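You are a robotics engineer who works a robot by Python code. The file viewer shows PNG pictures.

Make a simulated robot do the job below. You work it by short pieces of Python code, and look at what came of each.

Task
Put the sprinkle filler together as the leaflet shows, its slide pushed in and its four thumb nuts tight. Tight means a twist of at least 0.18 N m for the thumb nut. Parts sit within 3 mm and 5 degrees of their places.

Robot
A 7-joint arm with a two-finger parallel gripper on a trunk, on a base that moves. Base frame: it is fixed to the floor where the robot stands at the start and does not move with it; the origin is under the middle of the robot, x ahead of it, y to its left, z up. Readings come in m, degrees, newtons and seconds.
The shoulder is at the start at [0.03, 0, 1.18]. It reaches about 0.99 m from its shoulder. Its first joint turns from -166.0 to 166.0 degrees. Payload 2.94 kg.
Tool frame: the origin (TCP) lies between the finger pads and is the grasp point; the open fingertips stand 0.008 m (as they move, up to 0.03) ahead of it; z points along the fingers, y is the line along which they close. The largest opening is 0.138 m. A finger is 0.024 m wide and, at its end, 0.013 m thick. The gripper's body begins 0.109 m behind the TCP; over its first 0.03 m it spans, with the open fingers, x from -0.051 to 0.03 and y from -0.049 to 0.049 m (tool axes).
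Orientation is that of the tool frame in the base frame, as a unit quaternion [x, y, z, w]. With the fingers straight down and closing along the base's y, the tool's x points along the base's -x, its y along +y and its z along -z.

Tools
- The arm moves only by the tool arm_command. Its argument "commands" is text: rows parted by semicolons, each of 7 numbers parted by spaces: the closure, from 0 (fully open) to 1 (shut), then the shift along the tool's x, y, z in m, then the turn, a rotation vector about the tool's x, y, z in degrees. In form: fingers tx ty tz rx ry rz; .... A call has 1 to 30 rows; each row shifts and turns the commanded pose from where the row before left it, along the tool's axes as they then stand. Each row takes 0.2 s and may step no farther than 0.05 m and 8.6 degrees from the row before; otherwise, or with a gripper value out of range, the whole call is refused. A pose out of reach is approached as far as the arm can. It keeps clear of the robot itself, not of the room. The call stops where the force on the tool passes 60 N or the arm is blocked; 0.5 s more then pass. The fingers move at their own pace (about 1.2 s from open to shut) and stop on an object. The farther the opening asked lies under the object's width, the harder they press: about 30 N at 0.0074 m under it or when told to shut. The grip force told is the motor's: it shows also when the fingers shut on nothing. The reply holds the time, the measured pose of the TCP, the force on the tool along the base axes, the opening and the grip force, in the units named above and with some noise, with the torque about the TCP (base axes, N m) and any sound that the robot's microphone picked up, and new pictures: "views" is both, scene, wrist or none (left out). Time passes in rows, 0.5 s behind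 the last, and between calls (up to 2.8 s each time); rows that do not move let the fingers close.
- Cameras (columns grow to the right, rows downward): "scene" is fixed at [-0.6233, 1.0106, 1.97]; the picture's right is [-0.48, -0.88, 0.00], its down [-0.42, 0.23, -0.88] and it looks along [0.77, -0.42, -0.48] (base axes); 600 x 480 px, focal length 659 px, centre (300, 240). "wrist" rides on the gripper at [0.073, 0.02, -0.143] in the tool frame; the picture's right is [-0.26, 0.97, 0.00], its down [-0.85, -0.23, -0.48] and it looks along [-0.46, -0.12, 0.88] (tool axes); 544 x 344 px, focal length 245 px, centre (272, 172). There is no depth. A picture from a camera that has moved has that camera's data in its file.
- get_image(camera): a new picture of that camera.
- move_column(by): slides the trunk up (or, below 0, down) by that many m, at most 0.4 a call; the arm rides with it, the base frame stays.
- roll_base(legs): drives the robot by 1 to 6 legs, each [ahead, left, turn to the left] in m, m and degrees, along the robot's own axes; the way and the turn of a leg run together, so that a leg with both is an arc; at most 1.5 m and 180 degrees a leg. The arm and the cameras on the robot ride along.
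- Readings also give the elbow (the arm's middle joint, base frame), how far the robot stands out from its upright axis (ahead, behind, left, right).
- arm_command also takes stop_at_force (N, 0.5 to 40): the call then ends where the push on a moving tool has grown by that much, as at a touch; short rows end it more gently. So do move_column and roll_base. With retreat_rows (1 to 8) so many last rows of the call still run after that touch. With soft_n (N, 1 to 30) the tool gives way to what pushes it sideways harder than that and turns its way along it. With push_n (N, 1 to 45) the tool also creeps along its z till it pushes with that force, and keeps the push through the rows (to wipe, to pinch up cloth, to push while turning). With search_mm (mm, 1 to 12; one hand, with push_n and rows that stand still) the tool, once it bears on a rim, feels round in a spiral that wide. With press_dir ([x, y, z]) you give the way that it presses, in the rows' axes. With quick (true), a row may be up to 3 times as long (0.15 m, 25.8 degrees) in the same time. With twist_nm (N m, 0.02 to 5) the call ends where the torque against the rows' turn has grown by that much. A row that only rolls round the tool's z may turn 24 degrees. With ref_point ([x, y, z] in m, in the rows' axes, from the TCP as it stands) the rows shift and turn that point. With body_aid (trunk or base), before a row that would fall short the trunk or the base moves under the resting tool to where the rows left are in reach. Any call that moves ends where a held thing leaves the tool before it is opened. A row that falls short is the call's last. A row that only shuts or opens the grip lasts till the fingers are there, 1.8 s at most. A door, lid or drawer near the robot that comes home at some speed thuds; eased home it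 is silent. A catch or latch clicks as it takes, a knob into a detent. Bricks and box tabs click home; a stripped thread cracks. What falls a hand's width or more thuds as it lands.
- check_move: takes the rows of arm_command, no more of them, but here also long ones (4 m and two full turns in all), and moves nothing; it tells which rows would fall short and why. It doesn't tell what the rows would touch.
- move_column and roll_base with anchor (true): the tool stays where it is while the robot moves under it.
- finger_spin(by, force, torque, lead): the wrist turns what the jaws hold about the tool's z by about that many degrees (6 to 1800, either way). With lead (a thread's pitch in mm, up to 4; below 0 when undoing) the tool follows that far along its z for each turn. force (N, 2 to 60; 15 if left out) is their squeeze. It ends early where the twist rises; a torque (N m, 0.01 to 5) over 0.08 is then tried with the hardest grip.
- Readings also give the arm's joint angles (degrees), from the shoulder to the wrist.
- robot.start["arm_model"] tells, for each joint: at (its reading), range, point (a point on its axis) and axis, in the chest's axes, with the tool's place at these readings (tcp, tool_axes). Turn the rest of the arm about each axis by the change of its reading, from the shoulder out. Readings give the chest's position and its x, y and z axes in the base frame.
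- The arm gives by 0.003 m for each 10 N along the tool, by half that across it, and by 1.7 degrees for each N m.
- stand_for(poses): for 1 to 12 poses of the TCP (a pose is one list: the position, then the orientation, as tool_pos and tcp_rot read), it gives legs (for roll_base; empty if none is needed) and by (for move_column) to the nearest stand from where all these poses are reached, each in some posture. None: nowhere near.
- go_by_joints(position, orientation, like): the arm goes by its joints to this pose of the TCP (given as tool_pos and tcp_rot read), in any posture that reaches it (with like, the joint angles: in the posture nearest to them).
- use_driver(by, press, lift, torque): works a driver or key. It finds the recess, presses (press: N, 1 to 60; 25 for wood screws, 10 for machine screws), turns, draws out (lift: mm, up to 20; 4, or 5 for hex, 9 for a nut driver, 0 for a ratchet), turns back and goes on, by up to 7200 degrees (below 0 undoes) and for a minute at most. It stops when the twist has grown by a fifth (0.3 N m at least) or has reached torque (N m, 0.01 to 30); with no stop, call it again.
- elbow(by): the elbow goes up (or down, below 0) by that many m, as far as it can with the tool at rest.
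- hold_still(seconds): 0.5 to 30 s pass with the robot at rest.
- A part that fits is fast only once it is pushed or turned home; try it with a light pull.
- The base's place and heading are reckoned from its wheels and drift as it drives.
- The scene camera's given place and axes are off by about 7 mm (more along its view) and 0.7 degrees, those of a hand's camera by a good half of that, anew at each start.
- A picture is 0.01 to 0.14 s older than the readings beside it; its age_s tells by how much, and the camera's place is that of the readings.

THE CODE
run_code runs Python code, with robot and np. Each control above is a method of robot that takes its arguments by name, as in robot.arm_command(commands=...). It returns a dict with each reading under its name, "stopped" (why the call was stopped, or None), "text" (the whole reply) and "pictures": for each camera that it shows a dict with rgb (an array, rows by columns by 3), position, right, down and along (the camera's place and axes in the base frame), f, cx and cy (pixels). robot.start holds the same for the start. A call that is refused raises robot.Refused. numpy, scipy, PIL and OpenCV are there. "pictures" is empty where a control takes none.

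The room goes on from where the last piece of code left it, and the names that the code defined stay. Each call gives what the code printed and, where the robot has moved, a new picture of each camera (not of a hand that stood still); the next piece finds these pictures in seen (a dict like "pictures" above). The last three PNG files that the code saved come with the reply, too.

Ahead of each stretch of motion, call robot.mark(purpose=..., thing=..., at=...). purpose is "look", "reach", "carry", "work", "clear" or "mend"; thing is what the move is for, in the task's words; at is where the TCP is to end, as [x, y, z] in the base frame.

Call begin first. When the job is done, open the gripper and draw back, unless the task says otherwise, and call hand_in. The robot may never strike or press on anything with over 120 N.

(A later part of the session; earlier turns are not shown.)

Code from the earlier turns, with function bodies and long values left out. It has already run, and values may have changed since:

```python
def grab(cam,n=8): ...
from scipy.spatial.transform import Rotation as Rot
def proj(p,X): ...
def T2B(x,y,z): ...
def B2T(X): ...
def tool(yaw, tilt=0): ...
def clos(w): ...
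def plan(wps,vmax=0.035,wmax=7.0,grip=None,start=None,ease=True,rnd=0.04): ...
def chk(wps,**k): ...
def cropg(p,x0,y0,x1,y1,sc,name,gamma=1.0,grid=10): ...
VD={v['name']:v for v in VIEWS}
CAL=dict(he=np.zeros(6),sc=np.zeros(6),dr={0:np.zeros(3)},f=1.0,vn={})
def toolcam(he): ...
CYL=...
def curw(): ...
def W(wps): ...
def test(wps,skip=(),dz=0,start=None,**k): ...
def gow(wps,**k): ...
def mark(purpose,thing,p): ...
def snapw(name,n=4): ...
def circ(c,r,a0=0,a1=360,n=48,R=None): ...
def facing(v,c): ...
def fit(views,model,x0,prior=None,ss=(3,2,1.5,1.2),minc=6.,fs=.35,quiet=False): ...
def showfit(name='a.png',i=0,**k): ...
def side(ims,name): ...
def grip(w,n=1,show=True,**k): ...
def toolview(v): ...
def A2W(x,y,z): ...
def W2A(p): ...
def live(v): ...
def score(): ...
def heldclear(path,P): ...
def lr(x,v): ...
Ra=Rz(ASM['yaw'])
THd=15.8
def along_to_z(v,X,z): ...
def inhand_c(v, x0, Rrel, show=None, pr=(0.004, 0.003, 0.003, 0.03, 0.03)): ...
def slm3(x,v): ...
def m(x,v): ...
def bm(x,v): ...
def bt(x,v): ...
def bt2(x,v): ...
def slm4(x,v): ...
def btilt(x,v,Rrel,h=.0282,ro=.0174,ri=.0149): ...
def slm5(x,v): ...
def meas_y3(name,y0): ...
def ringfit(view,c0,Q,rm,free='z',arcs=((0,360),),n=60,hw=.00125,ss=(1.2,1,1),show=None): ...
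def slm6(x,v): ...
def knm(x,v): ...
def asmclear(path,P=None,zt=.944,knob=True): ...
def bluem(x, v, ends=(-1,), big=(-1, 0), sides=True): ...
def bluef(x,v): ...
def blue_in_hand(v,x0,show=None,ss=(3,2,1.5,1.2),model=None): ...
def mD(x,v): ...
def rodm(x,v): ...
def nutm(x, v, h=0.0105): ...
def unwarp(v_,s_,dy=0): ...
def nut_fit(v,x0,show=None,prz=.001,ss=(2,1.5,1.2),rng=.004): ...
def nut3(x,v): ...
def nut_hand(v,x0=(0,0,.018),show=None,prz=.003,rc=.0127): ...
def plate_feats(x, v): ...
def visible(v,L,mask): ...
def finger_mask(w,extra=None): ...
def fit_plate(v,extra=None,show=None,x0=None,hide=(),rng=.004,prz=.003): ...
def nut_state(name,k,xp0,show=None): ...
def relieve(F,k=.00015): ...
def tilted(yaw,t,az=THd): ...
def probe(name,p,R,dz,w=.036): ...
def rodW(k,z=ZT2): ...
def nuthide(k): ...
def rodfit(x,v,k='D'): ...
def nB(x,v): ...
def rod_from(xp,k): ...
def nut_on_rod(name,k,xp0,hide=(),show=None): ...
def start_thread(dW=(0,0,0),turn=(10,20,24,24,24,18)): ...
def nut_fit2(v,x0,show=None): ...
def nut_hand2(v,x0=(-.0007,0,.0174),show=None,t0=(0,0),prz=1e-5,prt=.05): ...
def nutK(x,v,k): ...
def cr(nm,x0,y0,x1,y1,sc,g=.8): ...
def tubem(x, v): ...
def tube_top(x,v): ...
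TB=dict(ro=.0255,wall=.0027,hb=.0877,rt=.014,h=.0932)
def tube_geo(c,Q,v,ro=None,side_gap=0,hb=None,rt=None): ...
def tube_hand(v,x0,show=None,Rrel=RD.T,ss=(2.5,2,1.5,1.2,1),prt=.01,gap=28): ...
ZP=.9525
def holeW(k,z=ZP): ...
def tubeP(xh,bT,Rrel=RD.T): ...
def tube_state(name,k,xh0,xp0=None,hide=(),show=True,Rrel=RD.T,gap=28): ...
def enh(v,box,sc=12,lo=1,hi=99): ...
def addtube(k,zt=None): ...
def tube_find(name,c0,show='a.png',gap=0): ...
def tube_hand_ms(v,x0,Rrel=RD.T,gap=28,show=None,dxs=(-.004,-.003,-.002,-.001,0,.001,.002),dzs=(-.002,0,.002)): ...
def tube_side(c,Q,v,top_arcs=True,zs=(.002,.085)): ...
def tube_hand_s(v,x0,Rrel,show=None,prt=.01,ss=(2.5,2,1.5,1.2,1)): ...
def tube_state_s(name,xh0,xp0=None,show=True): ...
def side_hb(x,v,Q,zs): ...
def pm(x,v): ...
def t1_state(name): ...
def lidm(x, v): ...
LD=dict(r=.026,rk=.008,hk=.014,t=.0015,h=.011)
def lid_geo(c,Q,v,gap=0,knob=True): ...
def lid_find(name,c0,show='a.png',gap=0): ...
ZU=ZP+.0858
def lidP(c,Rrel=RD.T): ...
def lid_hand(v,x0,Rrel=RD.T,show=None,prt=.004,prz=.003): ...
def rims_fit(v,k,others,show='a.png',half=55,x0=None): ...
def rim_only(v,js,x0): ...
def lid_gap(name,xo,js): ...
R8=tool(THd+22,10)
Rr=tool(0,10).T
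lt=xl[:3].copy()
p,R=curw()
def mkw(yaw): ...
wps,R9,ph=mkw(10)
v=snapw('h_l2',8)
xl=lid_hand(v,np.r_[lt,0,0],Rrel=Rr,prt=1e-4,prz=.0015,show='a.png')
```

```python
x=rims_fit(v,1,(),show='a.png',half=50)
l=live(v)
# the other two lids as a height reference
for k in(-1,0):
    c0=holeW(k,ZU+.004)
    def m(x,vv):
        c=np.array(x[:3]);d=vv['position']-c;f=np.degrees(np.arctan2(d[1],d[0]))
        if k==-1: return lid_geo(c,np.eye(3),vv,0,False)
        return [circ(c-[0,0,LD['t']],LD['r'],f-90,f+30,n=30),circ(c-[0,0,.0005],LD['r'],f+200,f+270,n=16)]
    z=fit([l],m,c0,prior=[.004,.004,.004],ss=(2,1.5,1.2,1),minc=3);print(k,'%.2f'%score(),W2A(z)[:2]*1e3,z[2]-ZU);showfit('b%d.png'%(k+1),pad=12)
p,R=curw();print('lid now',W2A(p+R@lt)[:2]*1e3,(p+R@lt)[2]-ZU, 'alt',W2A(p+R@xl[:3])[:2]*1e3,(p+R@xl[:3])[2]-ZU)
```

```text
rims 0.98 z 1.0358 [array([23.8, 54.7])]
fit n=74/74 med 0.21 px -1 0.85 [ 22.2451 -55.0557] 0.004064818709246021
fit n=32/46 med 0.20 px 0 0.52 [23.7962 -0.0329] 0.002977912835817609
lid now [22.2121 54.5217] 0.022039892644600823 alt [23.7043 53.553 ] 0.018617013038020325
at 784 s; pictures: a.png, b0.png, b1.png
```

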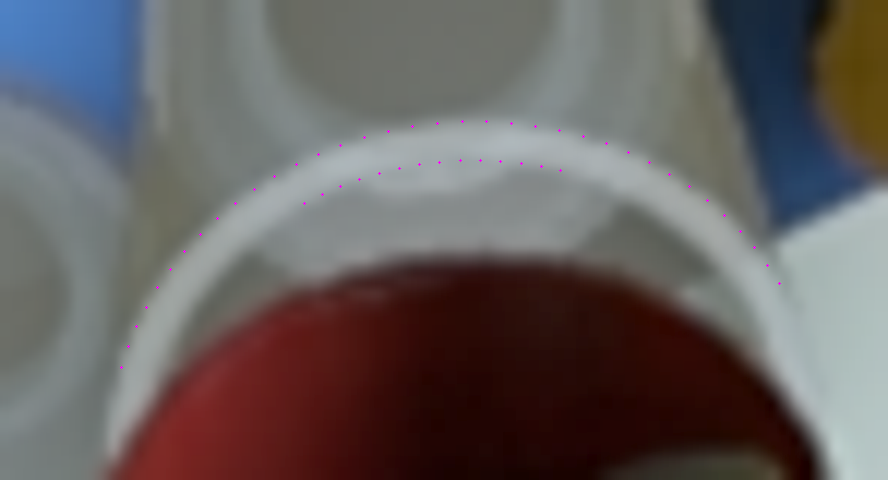

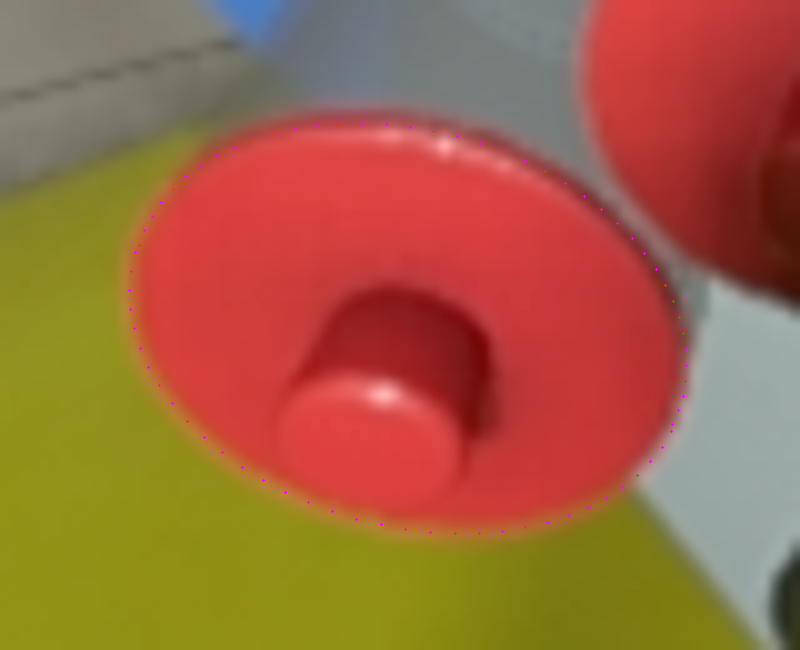

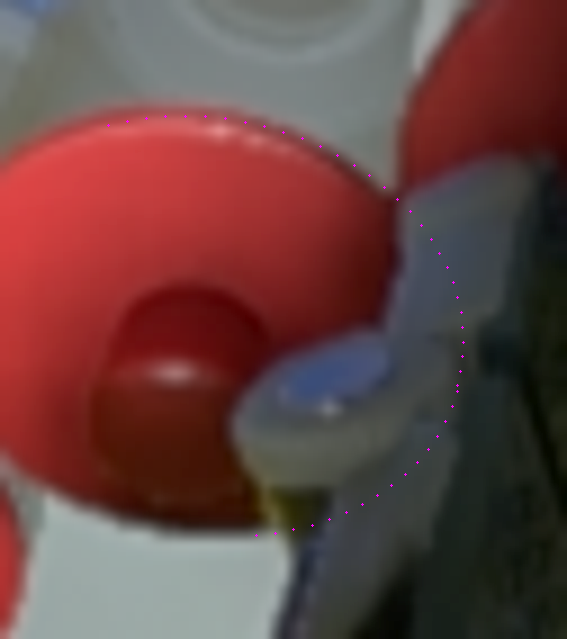

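```python
hide=[nuthide(k) for k in 'ABCD']+[np.vstack([circ(holeW(k,z_),.028,n=16)[0] for z_ in (ZP,ZU+.005)]) for k in(-1,0,1)]
xp=fit_plate(v,extra=None,show='b.png',hide=hide)
ro=TB['ro'];ri=ro-TB['wall']
for z_ in (ZU-.002,ZU,ZU+.002):
    def m(x,vv):
        c=np.r_[x[:2],z_];f=facing(vv,c);return [circ(c,ro,f-65,f+65,n=36),circ(c,ri,f-50,f+50,n=24)]
    z=fit([l],m,A2W(.023,.0547,0)[:2],prior=[.003,.003],ss=(1.5,1.2,1),minc=3);print(z_,'%.2f'%score(),W2A(np.r_[z,0])[:2]*1e3)
showfit('a.png',pad=10)
for zz in(.031,.032,.033):
    x2=lid_hand(v,np.r_[.001,0,zz,0,0],Rrel=Rr,prt=1e-4,prz=1e-5);print('   lid',W2A(p+R@x2[:3])[:2]*1e3,(p+R@x2[:3])[2]-ZU)
print('lid up in world',R@Rr[:,2])
```

```text
plate 0.98 [-0.0011  0.0003  0.9509] yaw -0.13
fit n=60/60 med 0.08 px 1.0363 0.98 [23.6046 54.8078]
fit n=59/60 med 0.10 px 1.0383 0.95 [22.8765 55.1312]
fit n=59/60 med 0.15 px 1.0403 0.93 [22.138  55.4503]
fit n=65/66 med 0.30 px 0.58 [ 1.3282  0.023  31.0009] tilt [-0.0001  0.0002]
   lid [22.1583 54.115 ] 0.02204137998473721
fit n=65/66 med 0.29 px 0.76 [ 1.0748  0.0233 32.001 ] tilt [-0.0001  0.0003]
   lid [22.5678 54.0119] 0.02110005909982382
fit n=65/66 med 0.23 px 0.92 [ 0.8197 -0.0336 33.001 ] tilt [-0.0001  0.0003]
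   lid [22.965  53.8529] 0.020159147721416915
lid up in world [0.0009 0.0007 1.    ]
at 784 s; pictures: b.png, a.png
```

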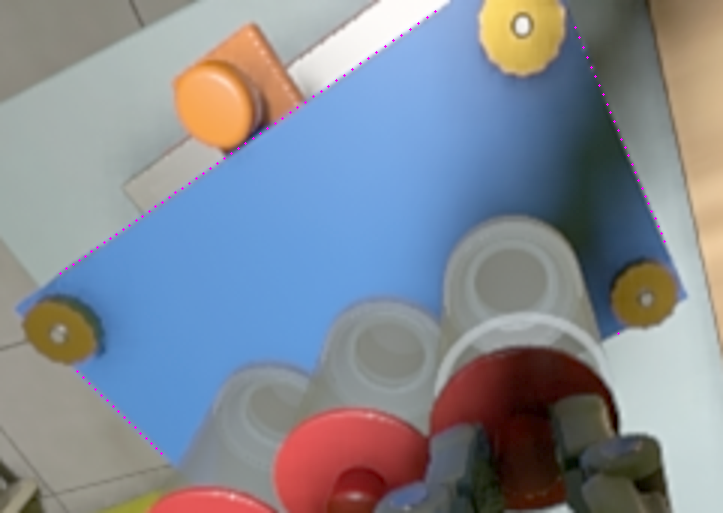

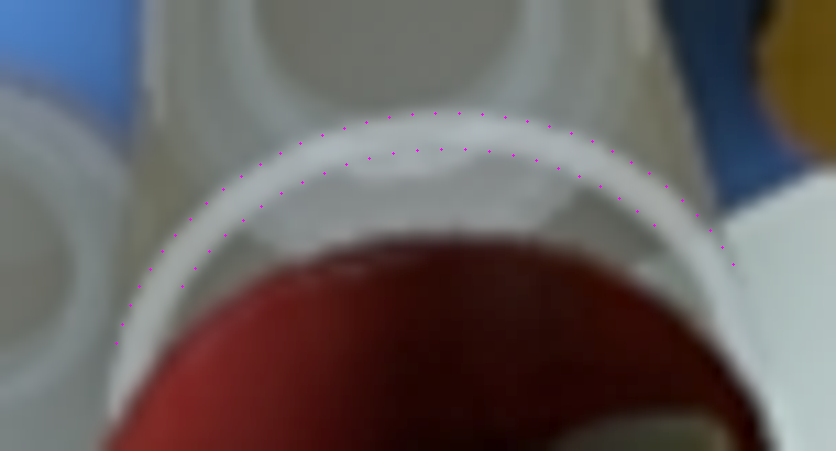

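```python
lt=np.array([.0011,.0001,.032]);zr=1.0367
p,R=curw();tgt=A2W(.02345,.0549,zr+.0155);p1=p+(tgt-(p+R@lt));print(Ra.T@(p1-p)*1e3)
r=gow([(p1,R9)],vmax=.005,tail=1,stop_at_force=3.5)
v=snapw('h_l2b',8);l=live(v);p,R=curw()
xp=fit_plate(v,hide=hide)
z_=xp[2]+.0858
def m(x,vv):
    c=np.r_[x[:2],z_];f=facing(vv,c);return [circ(c,ro,f-55,f+55,n=36),circ(c,ri,f-35,f+35,n=18)]
z=fit([l],m,A2W(.0234,.0549,0)[:2],prior=[.003,.003],ss=(1.5,1.2,1),minc=3);print(z_,'%.2f'%score(),W2A(np.r_[z,0])[:2]*1e3);showfit('a.png',pad=14)
print('lid',W2A(p+R@lt)[:2]*1e3,(p+R@lt)[2]-z_)
```

```text
[ 0.8877  0.8076 -7.1967]
t 784.9 T [ 0.691  -0.1319  1.0858] F [0.3, -0.6, -0.3] M [0.02, -0.01, 0.0] open 0.0176 gf 19.2 q [  2   8 -34  87  10  78 -32] | stopped: None
    innov T mm [0.4 0.2 1.8] deg [ 0.3  -0.13  0.15]
plate 0.95 [-0.0027 -0.001   0.9509] yaw -0.09
fit n=53/54 med 0.08 px 1.0367032774833507 0.98 [22.0681 54.2107]
lid [23.5073 54.9205] 0.015563855190471765
at 785 s; pictures: scene, wrist, a.png
```

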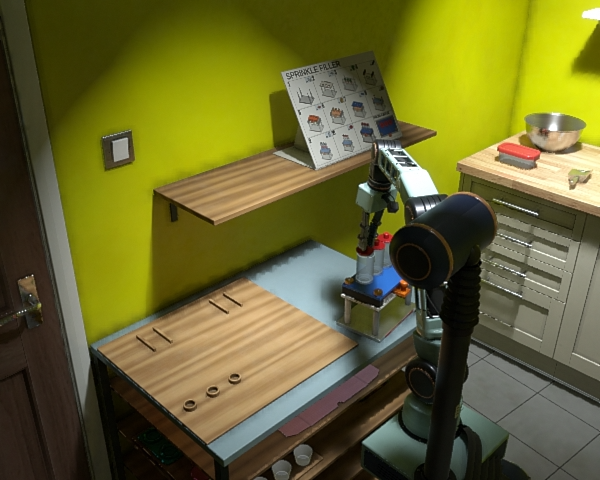

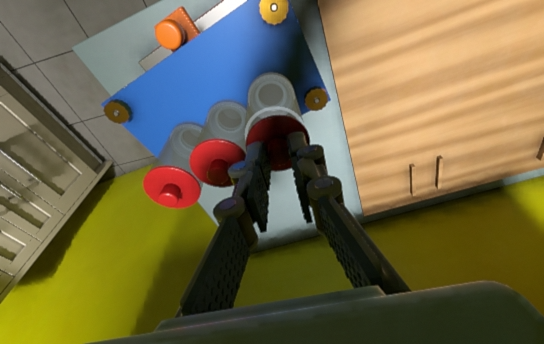

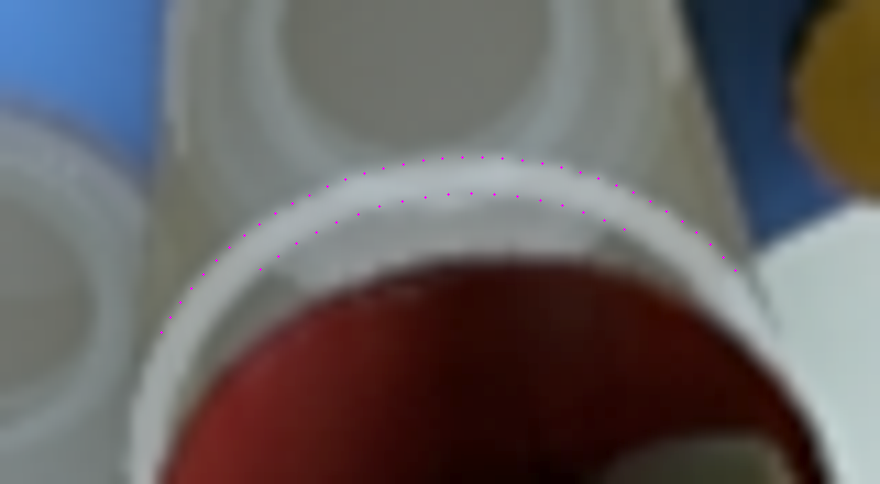

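```python
p,R=curw();p1=p+Ra@[-.0011,-.0005,-.002]
r=gow([(p1,R9)],vmax=.003,tail=1,stop_at_force=3.5)
def look(nm):
    global v,l,p,R,z_
    v=snapw(nm,8);l=live(v);p,R=curw()
    xp=fit_plate(v,hide=hide)
    z_=xp[2]+.0858
    def m(x,vv):
        c=np.r_[x[:2],z_];f=facing(vv,c);return [circ(c,ro,f-50,f+50,n=36),circ(c,ri,f-30,f+30,n=18)]
    z=fit([l],m,A2W(.0225,.0545,0)[:2],prior=[.003,.003],ss=(1.5,1.2,1),minc=3);print(z_,'%.2f'%score(),W2A(np.r_[z,0])[:2]*1e3);showfit('a.png',pad=14)
    print('lid',W2A(p+R@lt)[:2]*1e3,(p+R@lt)[2]-z_)
    return np.r_[z,z_]
rim=look('h_l2c')
```

```text
t 785.9 T [ 0.6905 -0.132   1.0848] F [-1.0, 1.7, 2.8] M [0.06, -0.06, 0.01] open 0.0176 gf 19.9 q [  2   8 -34  88  10  77 -32] | stopped: None
    innov T mm [0.7 0.5 3.6] deg [ 0.4  -0.24  0.18]
plate 0.95 [-0.0033 -0.0013  0.9499] yaw -0.16
fit n=54/54 med 0.10 px 1.0356705718728494 0.96 [21.9856 53.7359]
lid [22.4365 54.436 ] 0.014716004146212214
at 786 s; pictures: scene, wrist, a.png
```

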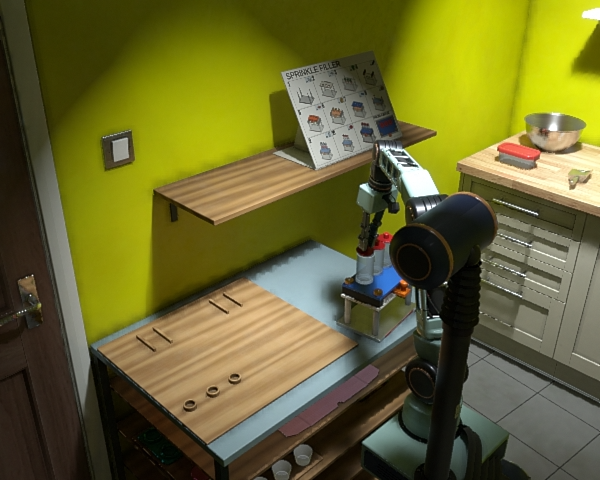

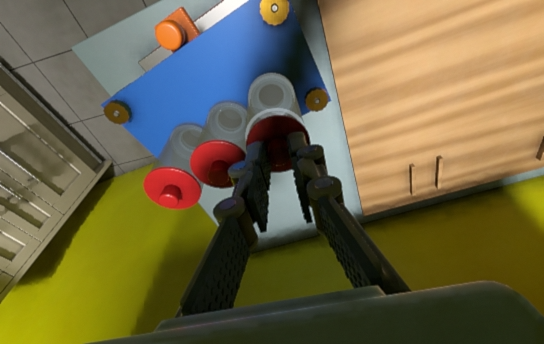

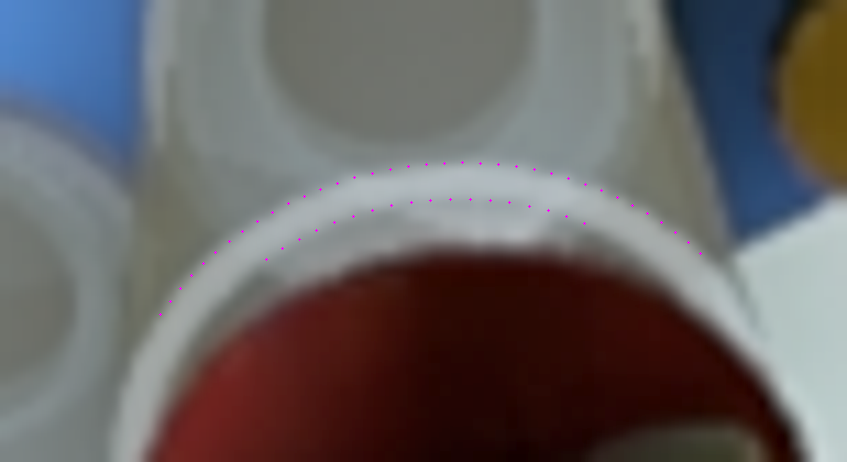

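```python
r=robot.hold_still(seconds=.5);print(r['text'])
side([cr(n,225,85,335,195,5,.6) for n in ('h_l2','h_l2b','h_l2c')],'b.png')
print(LD,TB)
xl=lid_hand(v,np.r_[lt,0,0],Rrel=Rr,prt=1e-4,prz=.0015)
s=grab('scene',8);cropg(s,335,215,405,295,10,'c.png',gamma=.8)
```

```text
clock: 786.4
tool_pos: [0.7004, 0.061, 1.0848]
tcp_rot: [-0.094, 0.991, 0.011, 0.09]
ft_force: [-0.7, 0.5, 4.2]
mean force: [-0.06, 0.53, 2.86]
wrist_torque: [0.05, -0.06, 0.0]
opening: 0.0176
gripper_force: 19.9
joint angles: [2.5, 8.0, -34.4, 87.6, 10.4, 77.3, -32.5]
elbow: [0.3214, 0.174, 1.3445]
trunk travel left (down, up): [-0.211, 0.243]
robot x, y, heading: [0.2142, 0.1612, 16.3]
stands out: [0.468, 0.283, 0.283, 0.283]
chest position: [0.213, 0.1651, 0.9905]
chest axes: [[0.9607, 0.2777, 0.0002], [-0.2777, 0.9607, -0.0002], [-0.0003, 0.0001, 1.0]]
{'r': 0.0257, 'rk': 0.008, 'hk': 0.014, 't': 0.0015, 'h': 0.011} {'ro': 0.0255, 'wall': 0.0027, 'hb': 0.0885, 'rt': 0.0138, 'h': 0.0932}
fit n=65/66 med 0.22 px 0.76 [ 1.052   0.3402 30.8382] tilt [ 0.     -0.0002]
at 786 s; pictures: scene, wrist, b.png, c.png
```

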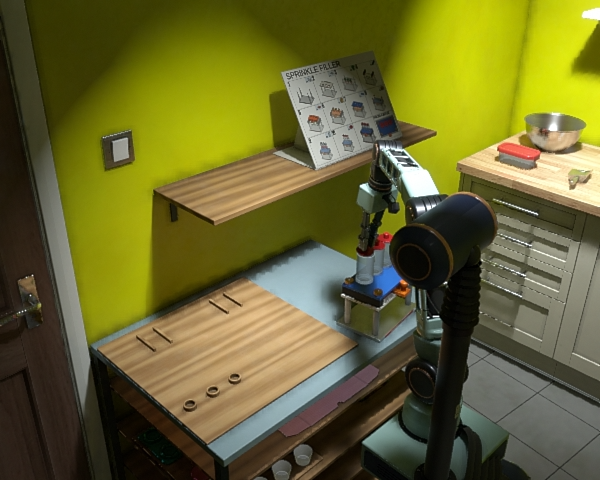

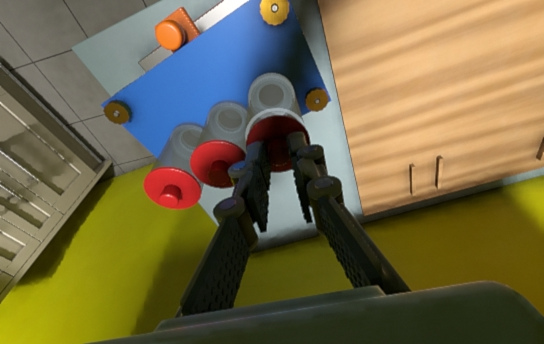

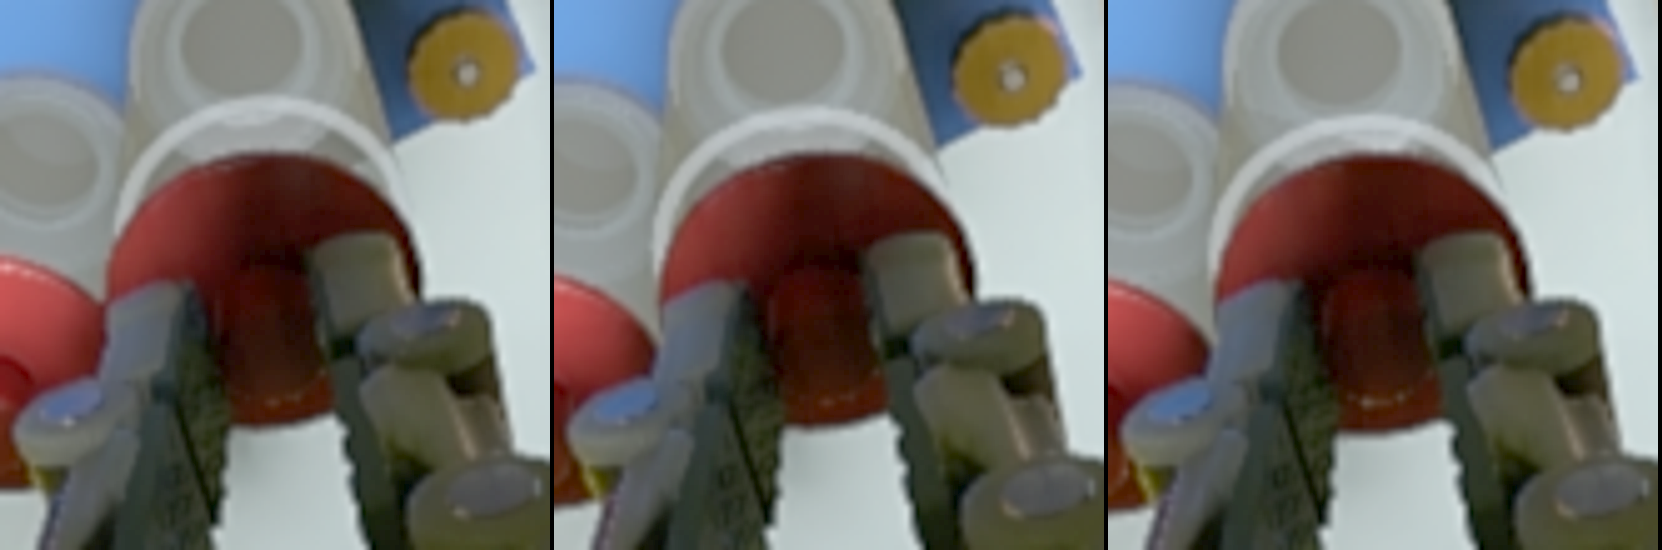

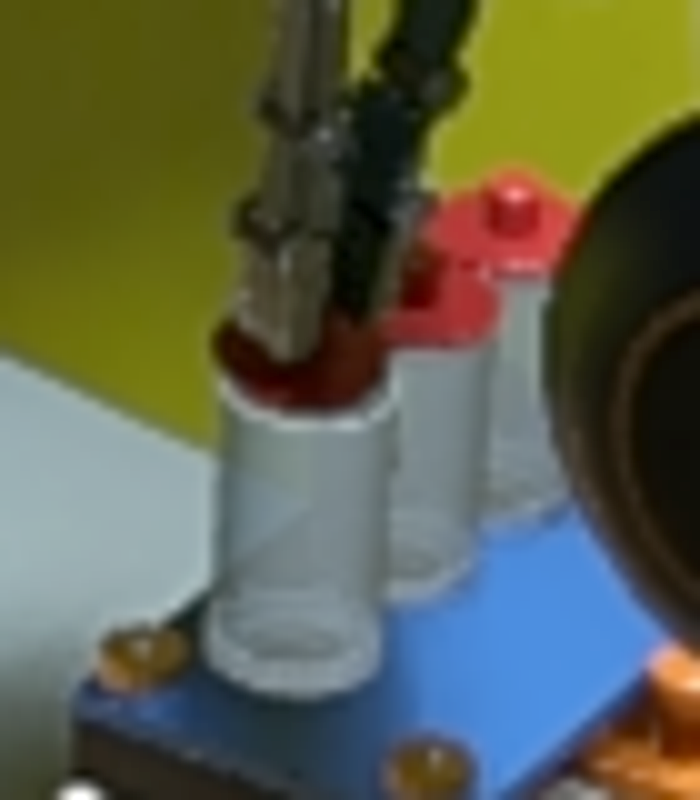

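```python
p,R=curw()
mark('mend','lid',p+Ra@[-.0025,0,.004])
r=gow([(p+[0,0,.0035],R9),(p+Ra@[-.0025,0,.0045],R9)],vmax=.003,tail=2,rnd=.001)
print(r.get('mean force'))
lt=np.array([.0003,-.0001,.0346])
rim=look('h_l2d')
side([cr(n,225,85,335,195,5,.6) for n in ('h_l2b','h_l2c','h_l2d')],'b.png')
```

```text
t 787.9 T [ 0.6883 -0.133   1.0873] F [-0.07, -0.3, -0.38] M [0.0, 0.0, -0.06] open 0.0176 gf 19.7 q [  3   8 -34  87  10  78 -32] | stopped: None
    innov T mm [0.6 0.4 0.8] deg [ 0.29 -0.08  0.26]
[-0.07, -0.3, -0.38]
plate 0.89 [-0.0031 -0.0006  0.9518] yaw -0.01
fit n=54/54 med 0.07 px 1.0376308612437306 1.00 [21.8337 54.6564]
lid [21.105 53.948] 0.014858076741150805
at 788 s; pictures: scene, wrist, a.png, b.png
```

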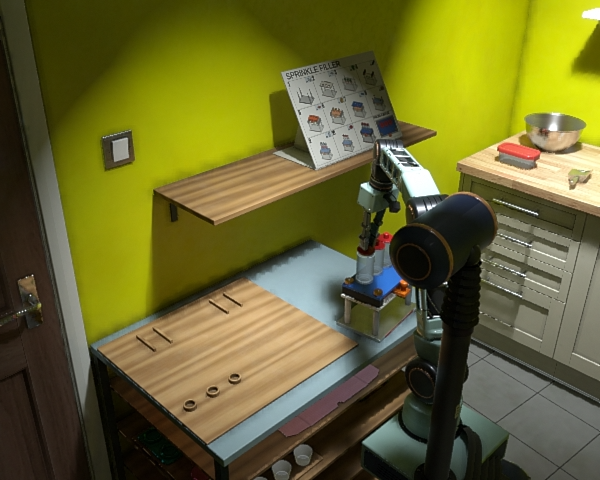

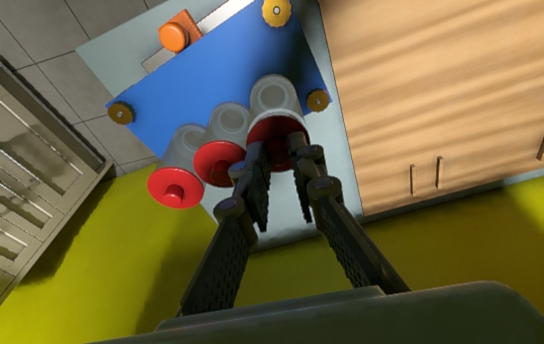

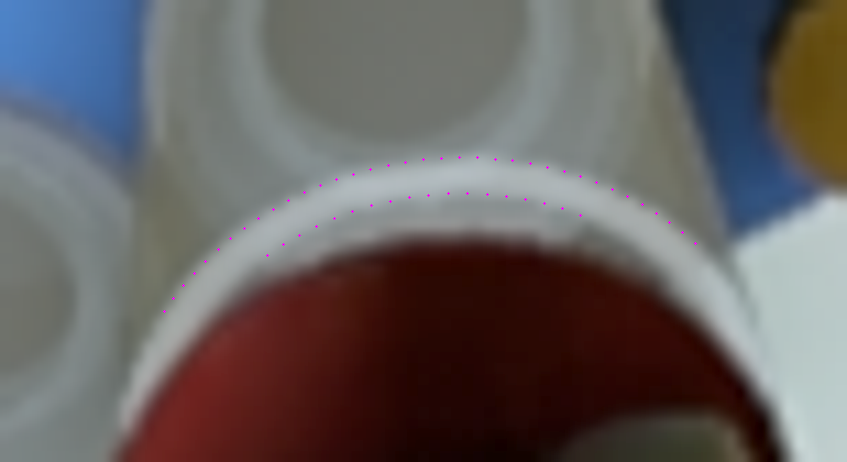

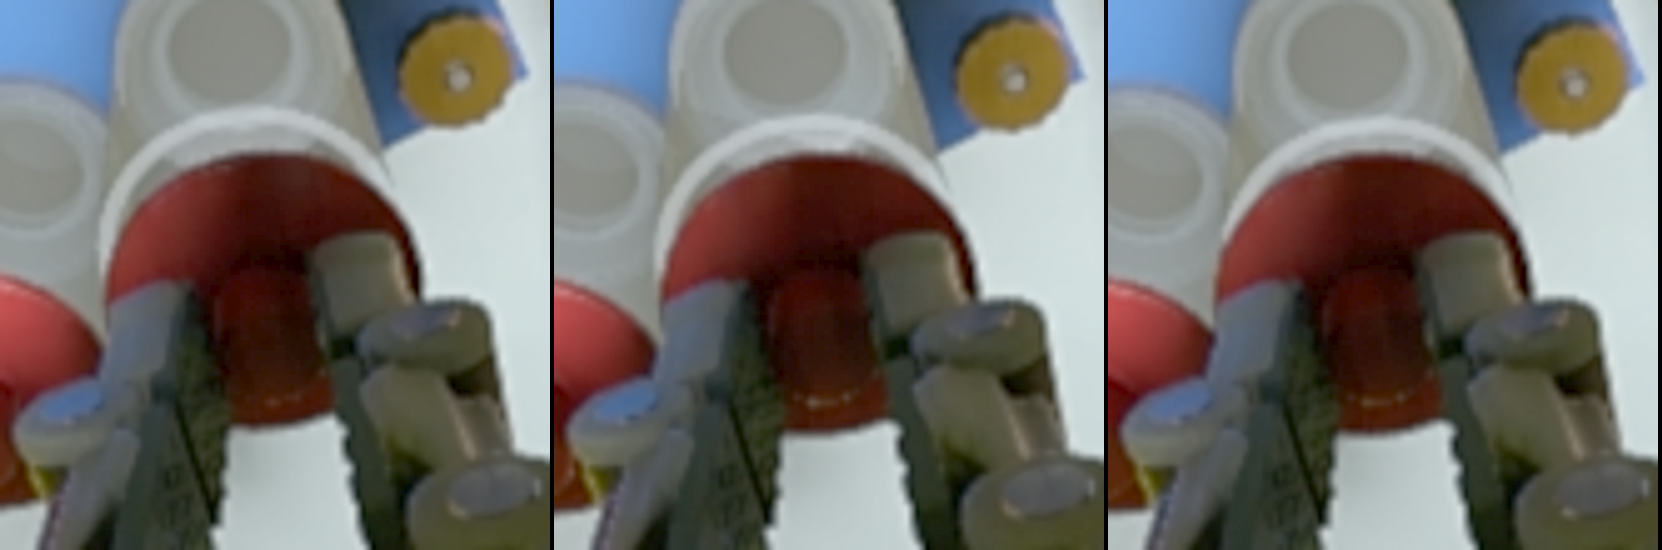

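```python
xb=lid_hand(VD['h_l2b'],np.r_[lt,0,0],Rrel=Rr,prt=1e-4,prz=.0015)
tv=toolview(v)
for hp in (.007,.010):
    piv=xb[:3]+Rr[:,2]*hp
    def pose(x):
        Q=Rot.from_rotvec([0,x[0],0]).as_matrix();return piv+Q@(xb[:3]-piv)+[0,x[1],x[2]],Q@Rr
    def m(x,vv):
        c,Q=pose(x);up=Q[:,2]
        return [circ(c-up*LD['t'],LD['r'],100,262,n=50,R=Q),circ(c-up*.0005,LD['r'],-22,5,n=16,R=Q)]
    x=fit([tv],m,np.zeros(3),prior=[.1,.0005,.0003],ss=(2,1.5,1.2,1),minc=3);print('%.2f'%score(),np.degrees(x[0]),x[1:]*1e3)
    c,Q=pose(x);upw=R@Q[:,2];print(' up (asm)',np.round(Ra.T@upw,3),'top',W2A(p+R@c)[:2]*1e3,'plug',W2A(p+R@c-upw*.011)[:2]*1e3,(p+R@c-upw*.011)[2]-z_)
showfit('a.png',pad=14,gamma=.6)
print('rim',W2A(rim)[:2]*1e3)
```

```text
fit n=65/66 med 0.09 px 0.98 [ 0.4098 -0.1549 34.353 ] tilt [ 0.     -0.0001]
fit n=66/66 med 0.12 px 0.94 -2.393177176621917 [ 0.1271 -0.7188]
 up (asm) [-0.041  0.01   0.999] top [21.1384 54.0138] plug [21.5859 53.9042] 0.004805951824726984
fit n=66/66 med 0.13 px 0.97 -2.8352619201748945 [ 0.0704 -0.1399]
 up (asm) [-0.048  0.012  0.999] top [21.4185 53.8851] plug [21.9482 53.7549] 0.0042459115302093675
rim [21.8337 54.6564]
at 788 s; pictures: a.png
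```

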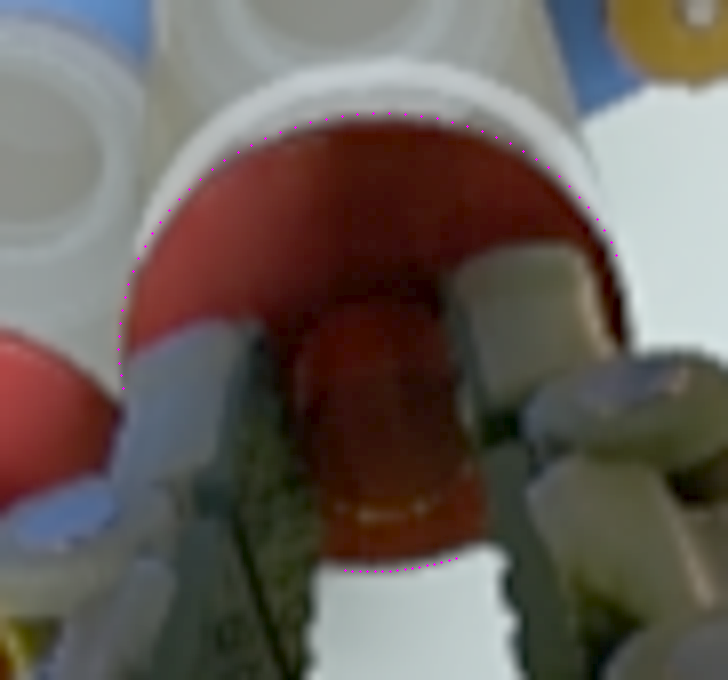

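```python
p,R=curw();p1=p+Ra@[0,.0003,-.0135]
mark('carry','lid',p1+[0,0,.002])
r=gow([(p1,R9)],vmax=.003,tail=1,stop_at_force=3.5)
v=snapw('i_l2',8);l=live(v);p,R=curw()
xp=fit_plate(v,hide=hide);z_=xp[2]+.0858
tv=toolview(v);x=fit([tv],m,np.array([-.045,0,0]),prior=[.1,.0005,.0003],ss=(2,1.5,1.2,1),minc=3);print('%.2f'%score(),np.degrees(x[0]),x[1:]*1e3)
c,Q=pose(x);print('top',W2A(p+R@c)[:2]*1e3,(p+R@c)[2]-z_)
side([cr(n,165,85,335,215,5,.6) for n in ('h_l2d','i_l2')],'b.png')
s=grab('scene',8);cropg(s,335,215,405,295,10,'c.png',gamma=.8)
```

```text
t 789.8 T [ 0.6883 -0.1328  1.0766] F [0.8, -0.5, 0.2] M [-0.03, -0.01, 0.01] open 0.0176 gf 19.8 q [  2   8 -34  89  10  76 -33] | stopped: stopped in row 7: the force on the tool changed by as much as was asked; the commanded pose now lies on the row's line, as far along as the tool got
    innov T mm [0.8 1.1 0. ] deg [ 0.29 -0.04  0.24]
plate 0.89 [-0.0026 -0.0005  0.9517] yaw 0.0
fit n=66/66 med 0.09 px 1.00 -0.22182552437716072 [ 0.004  -0.0779]
top [21.1555 54.3278] 0.005468034711689995
at 790 s; pictures: scene, wrist, b.png, c.png
```

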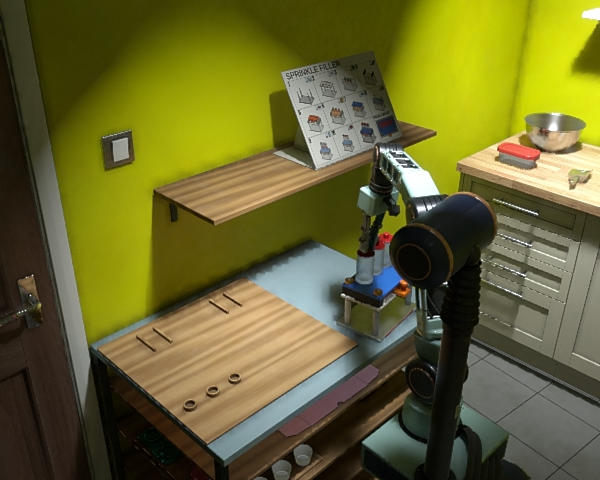

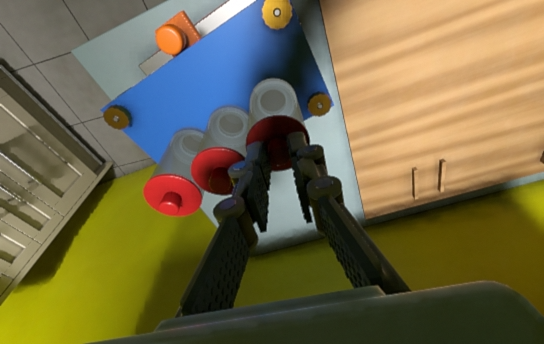

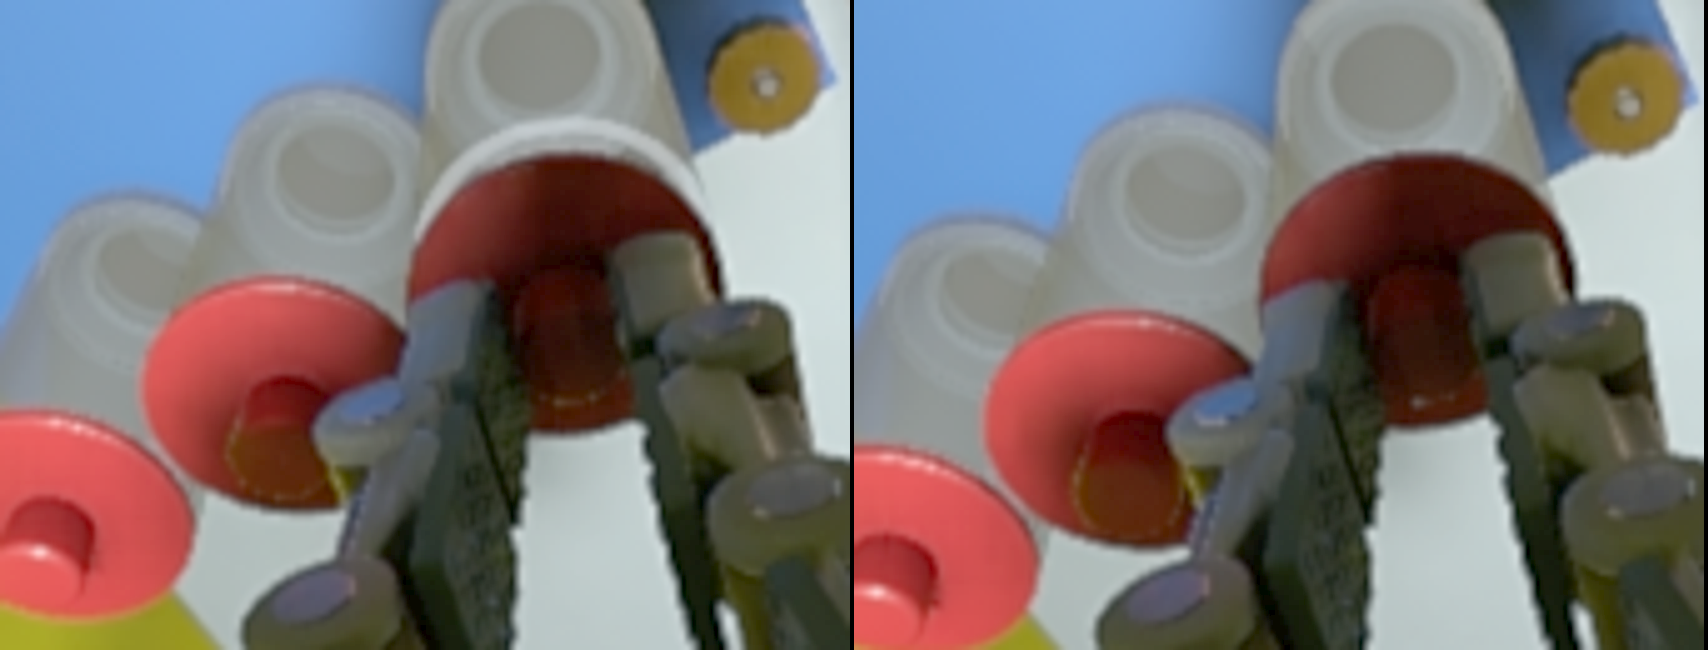

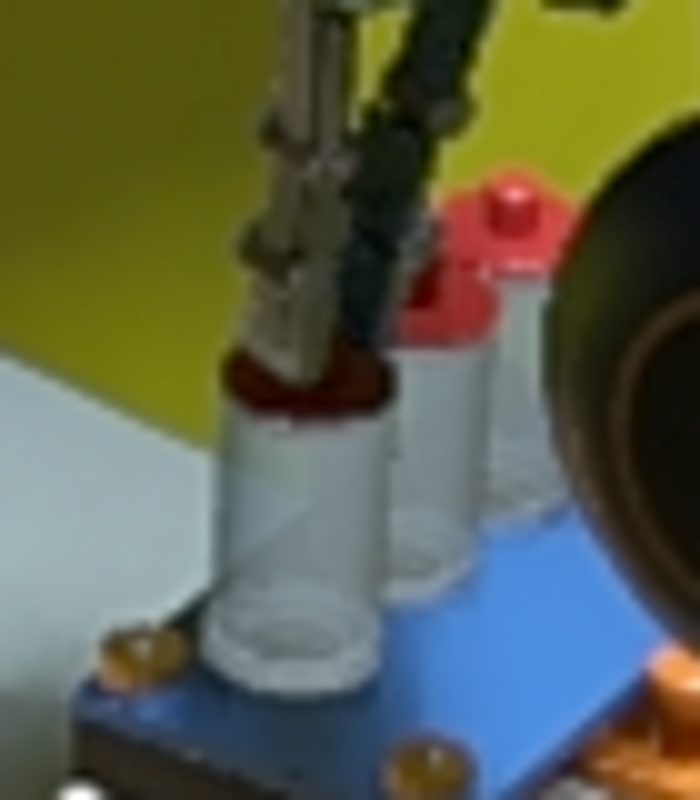

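```python
p,R=curw()
CYL['T1']=(CYL['T1'][0],CYL['T1'][1],.026,1.0423)
Re=tool(14,18);pe=A2W(-.075,.06,1.18)
wps=[(p+[0,0,.03],R9,clos(.034)),(pe,Re,clos(.09))]
test(wps,grip=clos(.03));chk(W(wps),grip=clos(.03))
tc=toolcam(CAL['he']);cam={k:(Re@tc[k] if k in('right','down','along') else tc[k]) for k in tc};cam['position']=pe+Re@tc['position']
print(np.round(proj(cam,np.array([holeW(k,ZU) for k in(-1,0,1)]+[A2W(-.081,0,.95)]+[rodW(k,.96) for k in 'ABCD']))))
```

```text
7 rows; min shelf 0.155 wall 0.429  ikerr 0.0000  q4min 84 q6 77..86
near: [((0.0143, 0), 'T1'), ((0.0165, 0), 'T0')]
7 rows: every row is in reach
[[224. 167.]
 [258. 154.]
 [294. 139.]
 [221.  61.]
 [318. 109.]
 [297.  53.]
 [215. 153.]
 [179. 112.]]
at 790 s; pictures: scene, wrist
```

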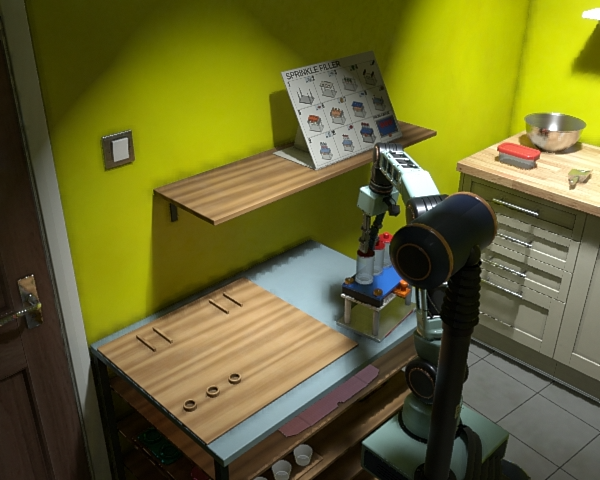

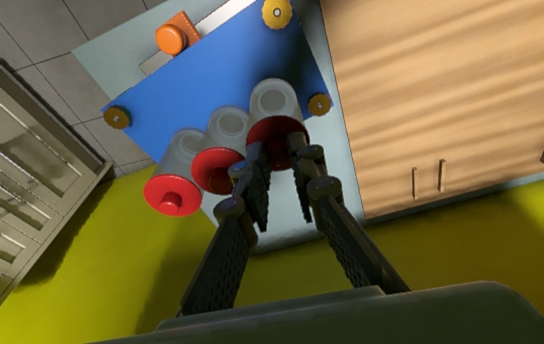

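```python
mark('clear','lid',pe)
r=grip(.03)
r=gow(wps,vmax=.022,rnd=.015,tail=1)
v=snapw('fin',8)
side([cr('fin',140,10,360,210,5,.7)],'a.png')
s=grab('scene',10);cropg(s,325,215,425,345,8,'c.png',gamma=.8)
cropg(s,275,45,410,175,8,'b.png')
```

```text
t 790.4 T [ 0.6882 -0.1328  1.0766] F [0.09, -0.33, 0.07] M [-0.01, 0.02, -0.01] open 0.0296 gf 0.1 q [  2   8 -34  89  10  76 -33] | stopped: None
t 792.7 T [ 0.5976 -0.1421  1.1814] F [0.1, 0.0, 0.0] M [0.03, 0.02, 0.01] open 0.0906 gf 0.1 q [  5  -8 -35  88   6  85 -38] | stopped: None
    innov T mm [0.2 0.6 2.2] deg [ 0.07 -0.33 -0.3 ]
at 793 s; pictures: scene, wrist, a.png, c.png, b.png
```

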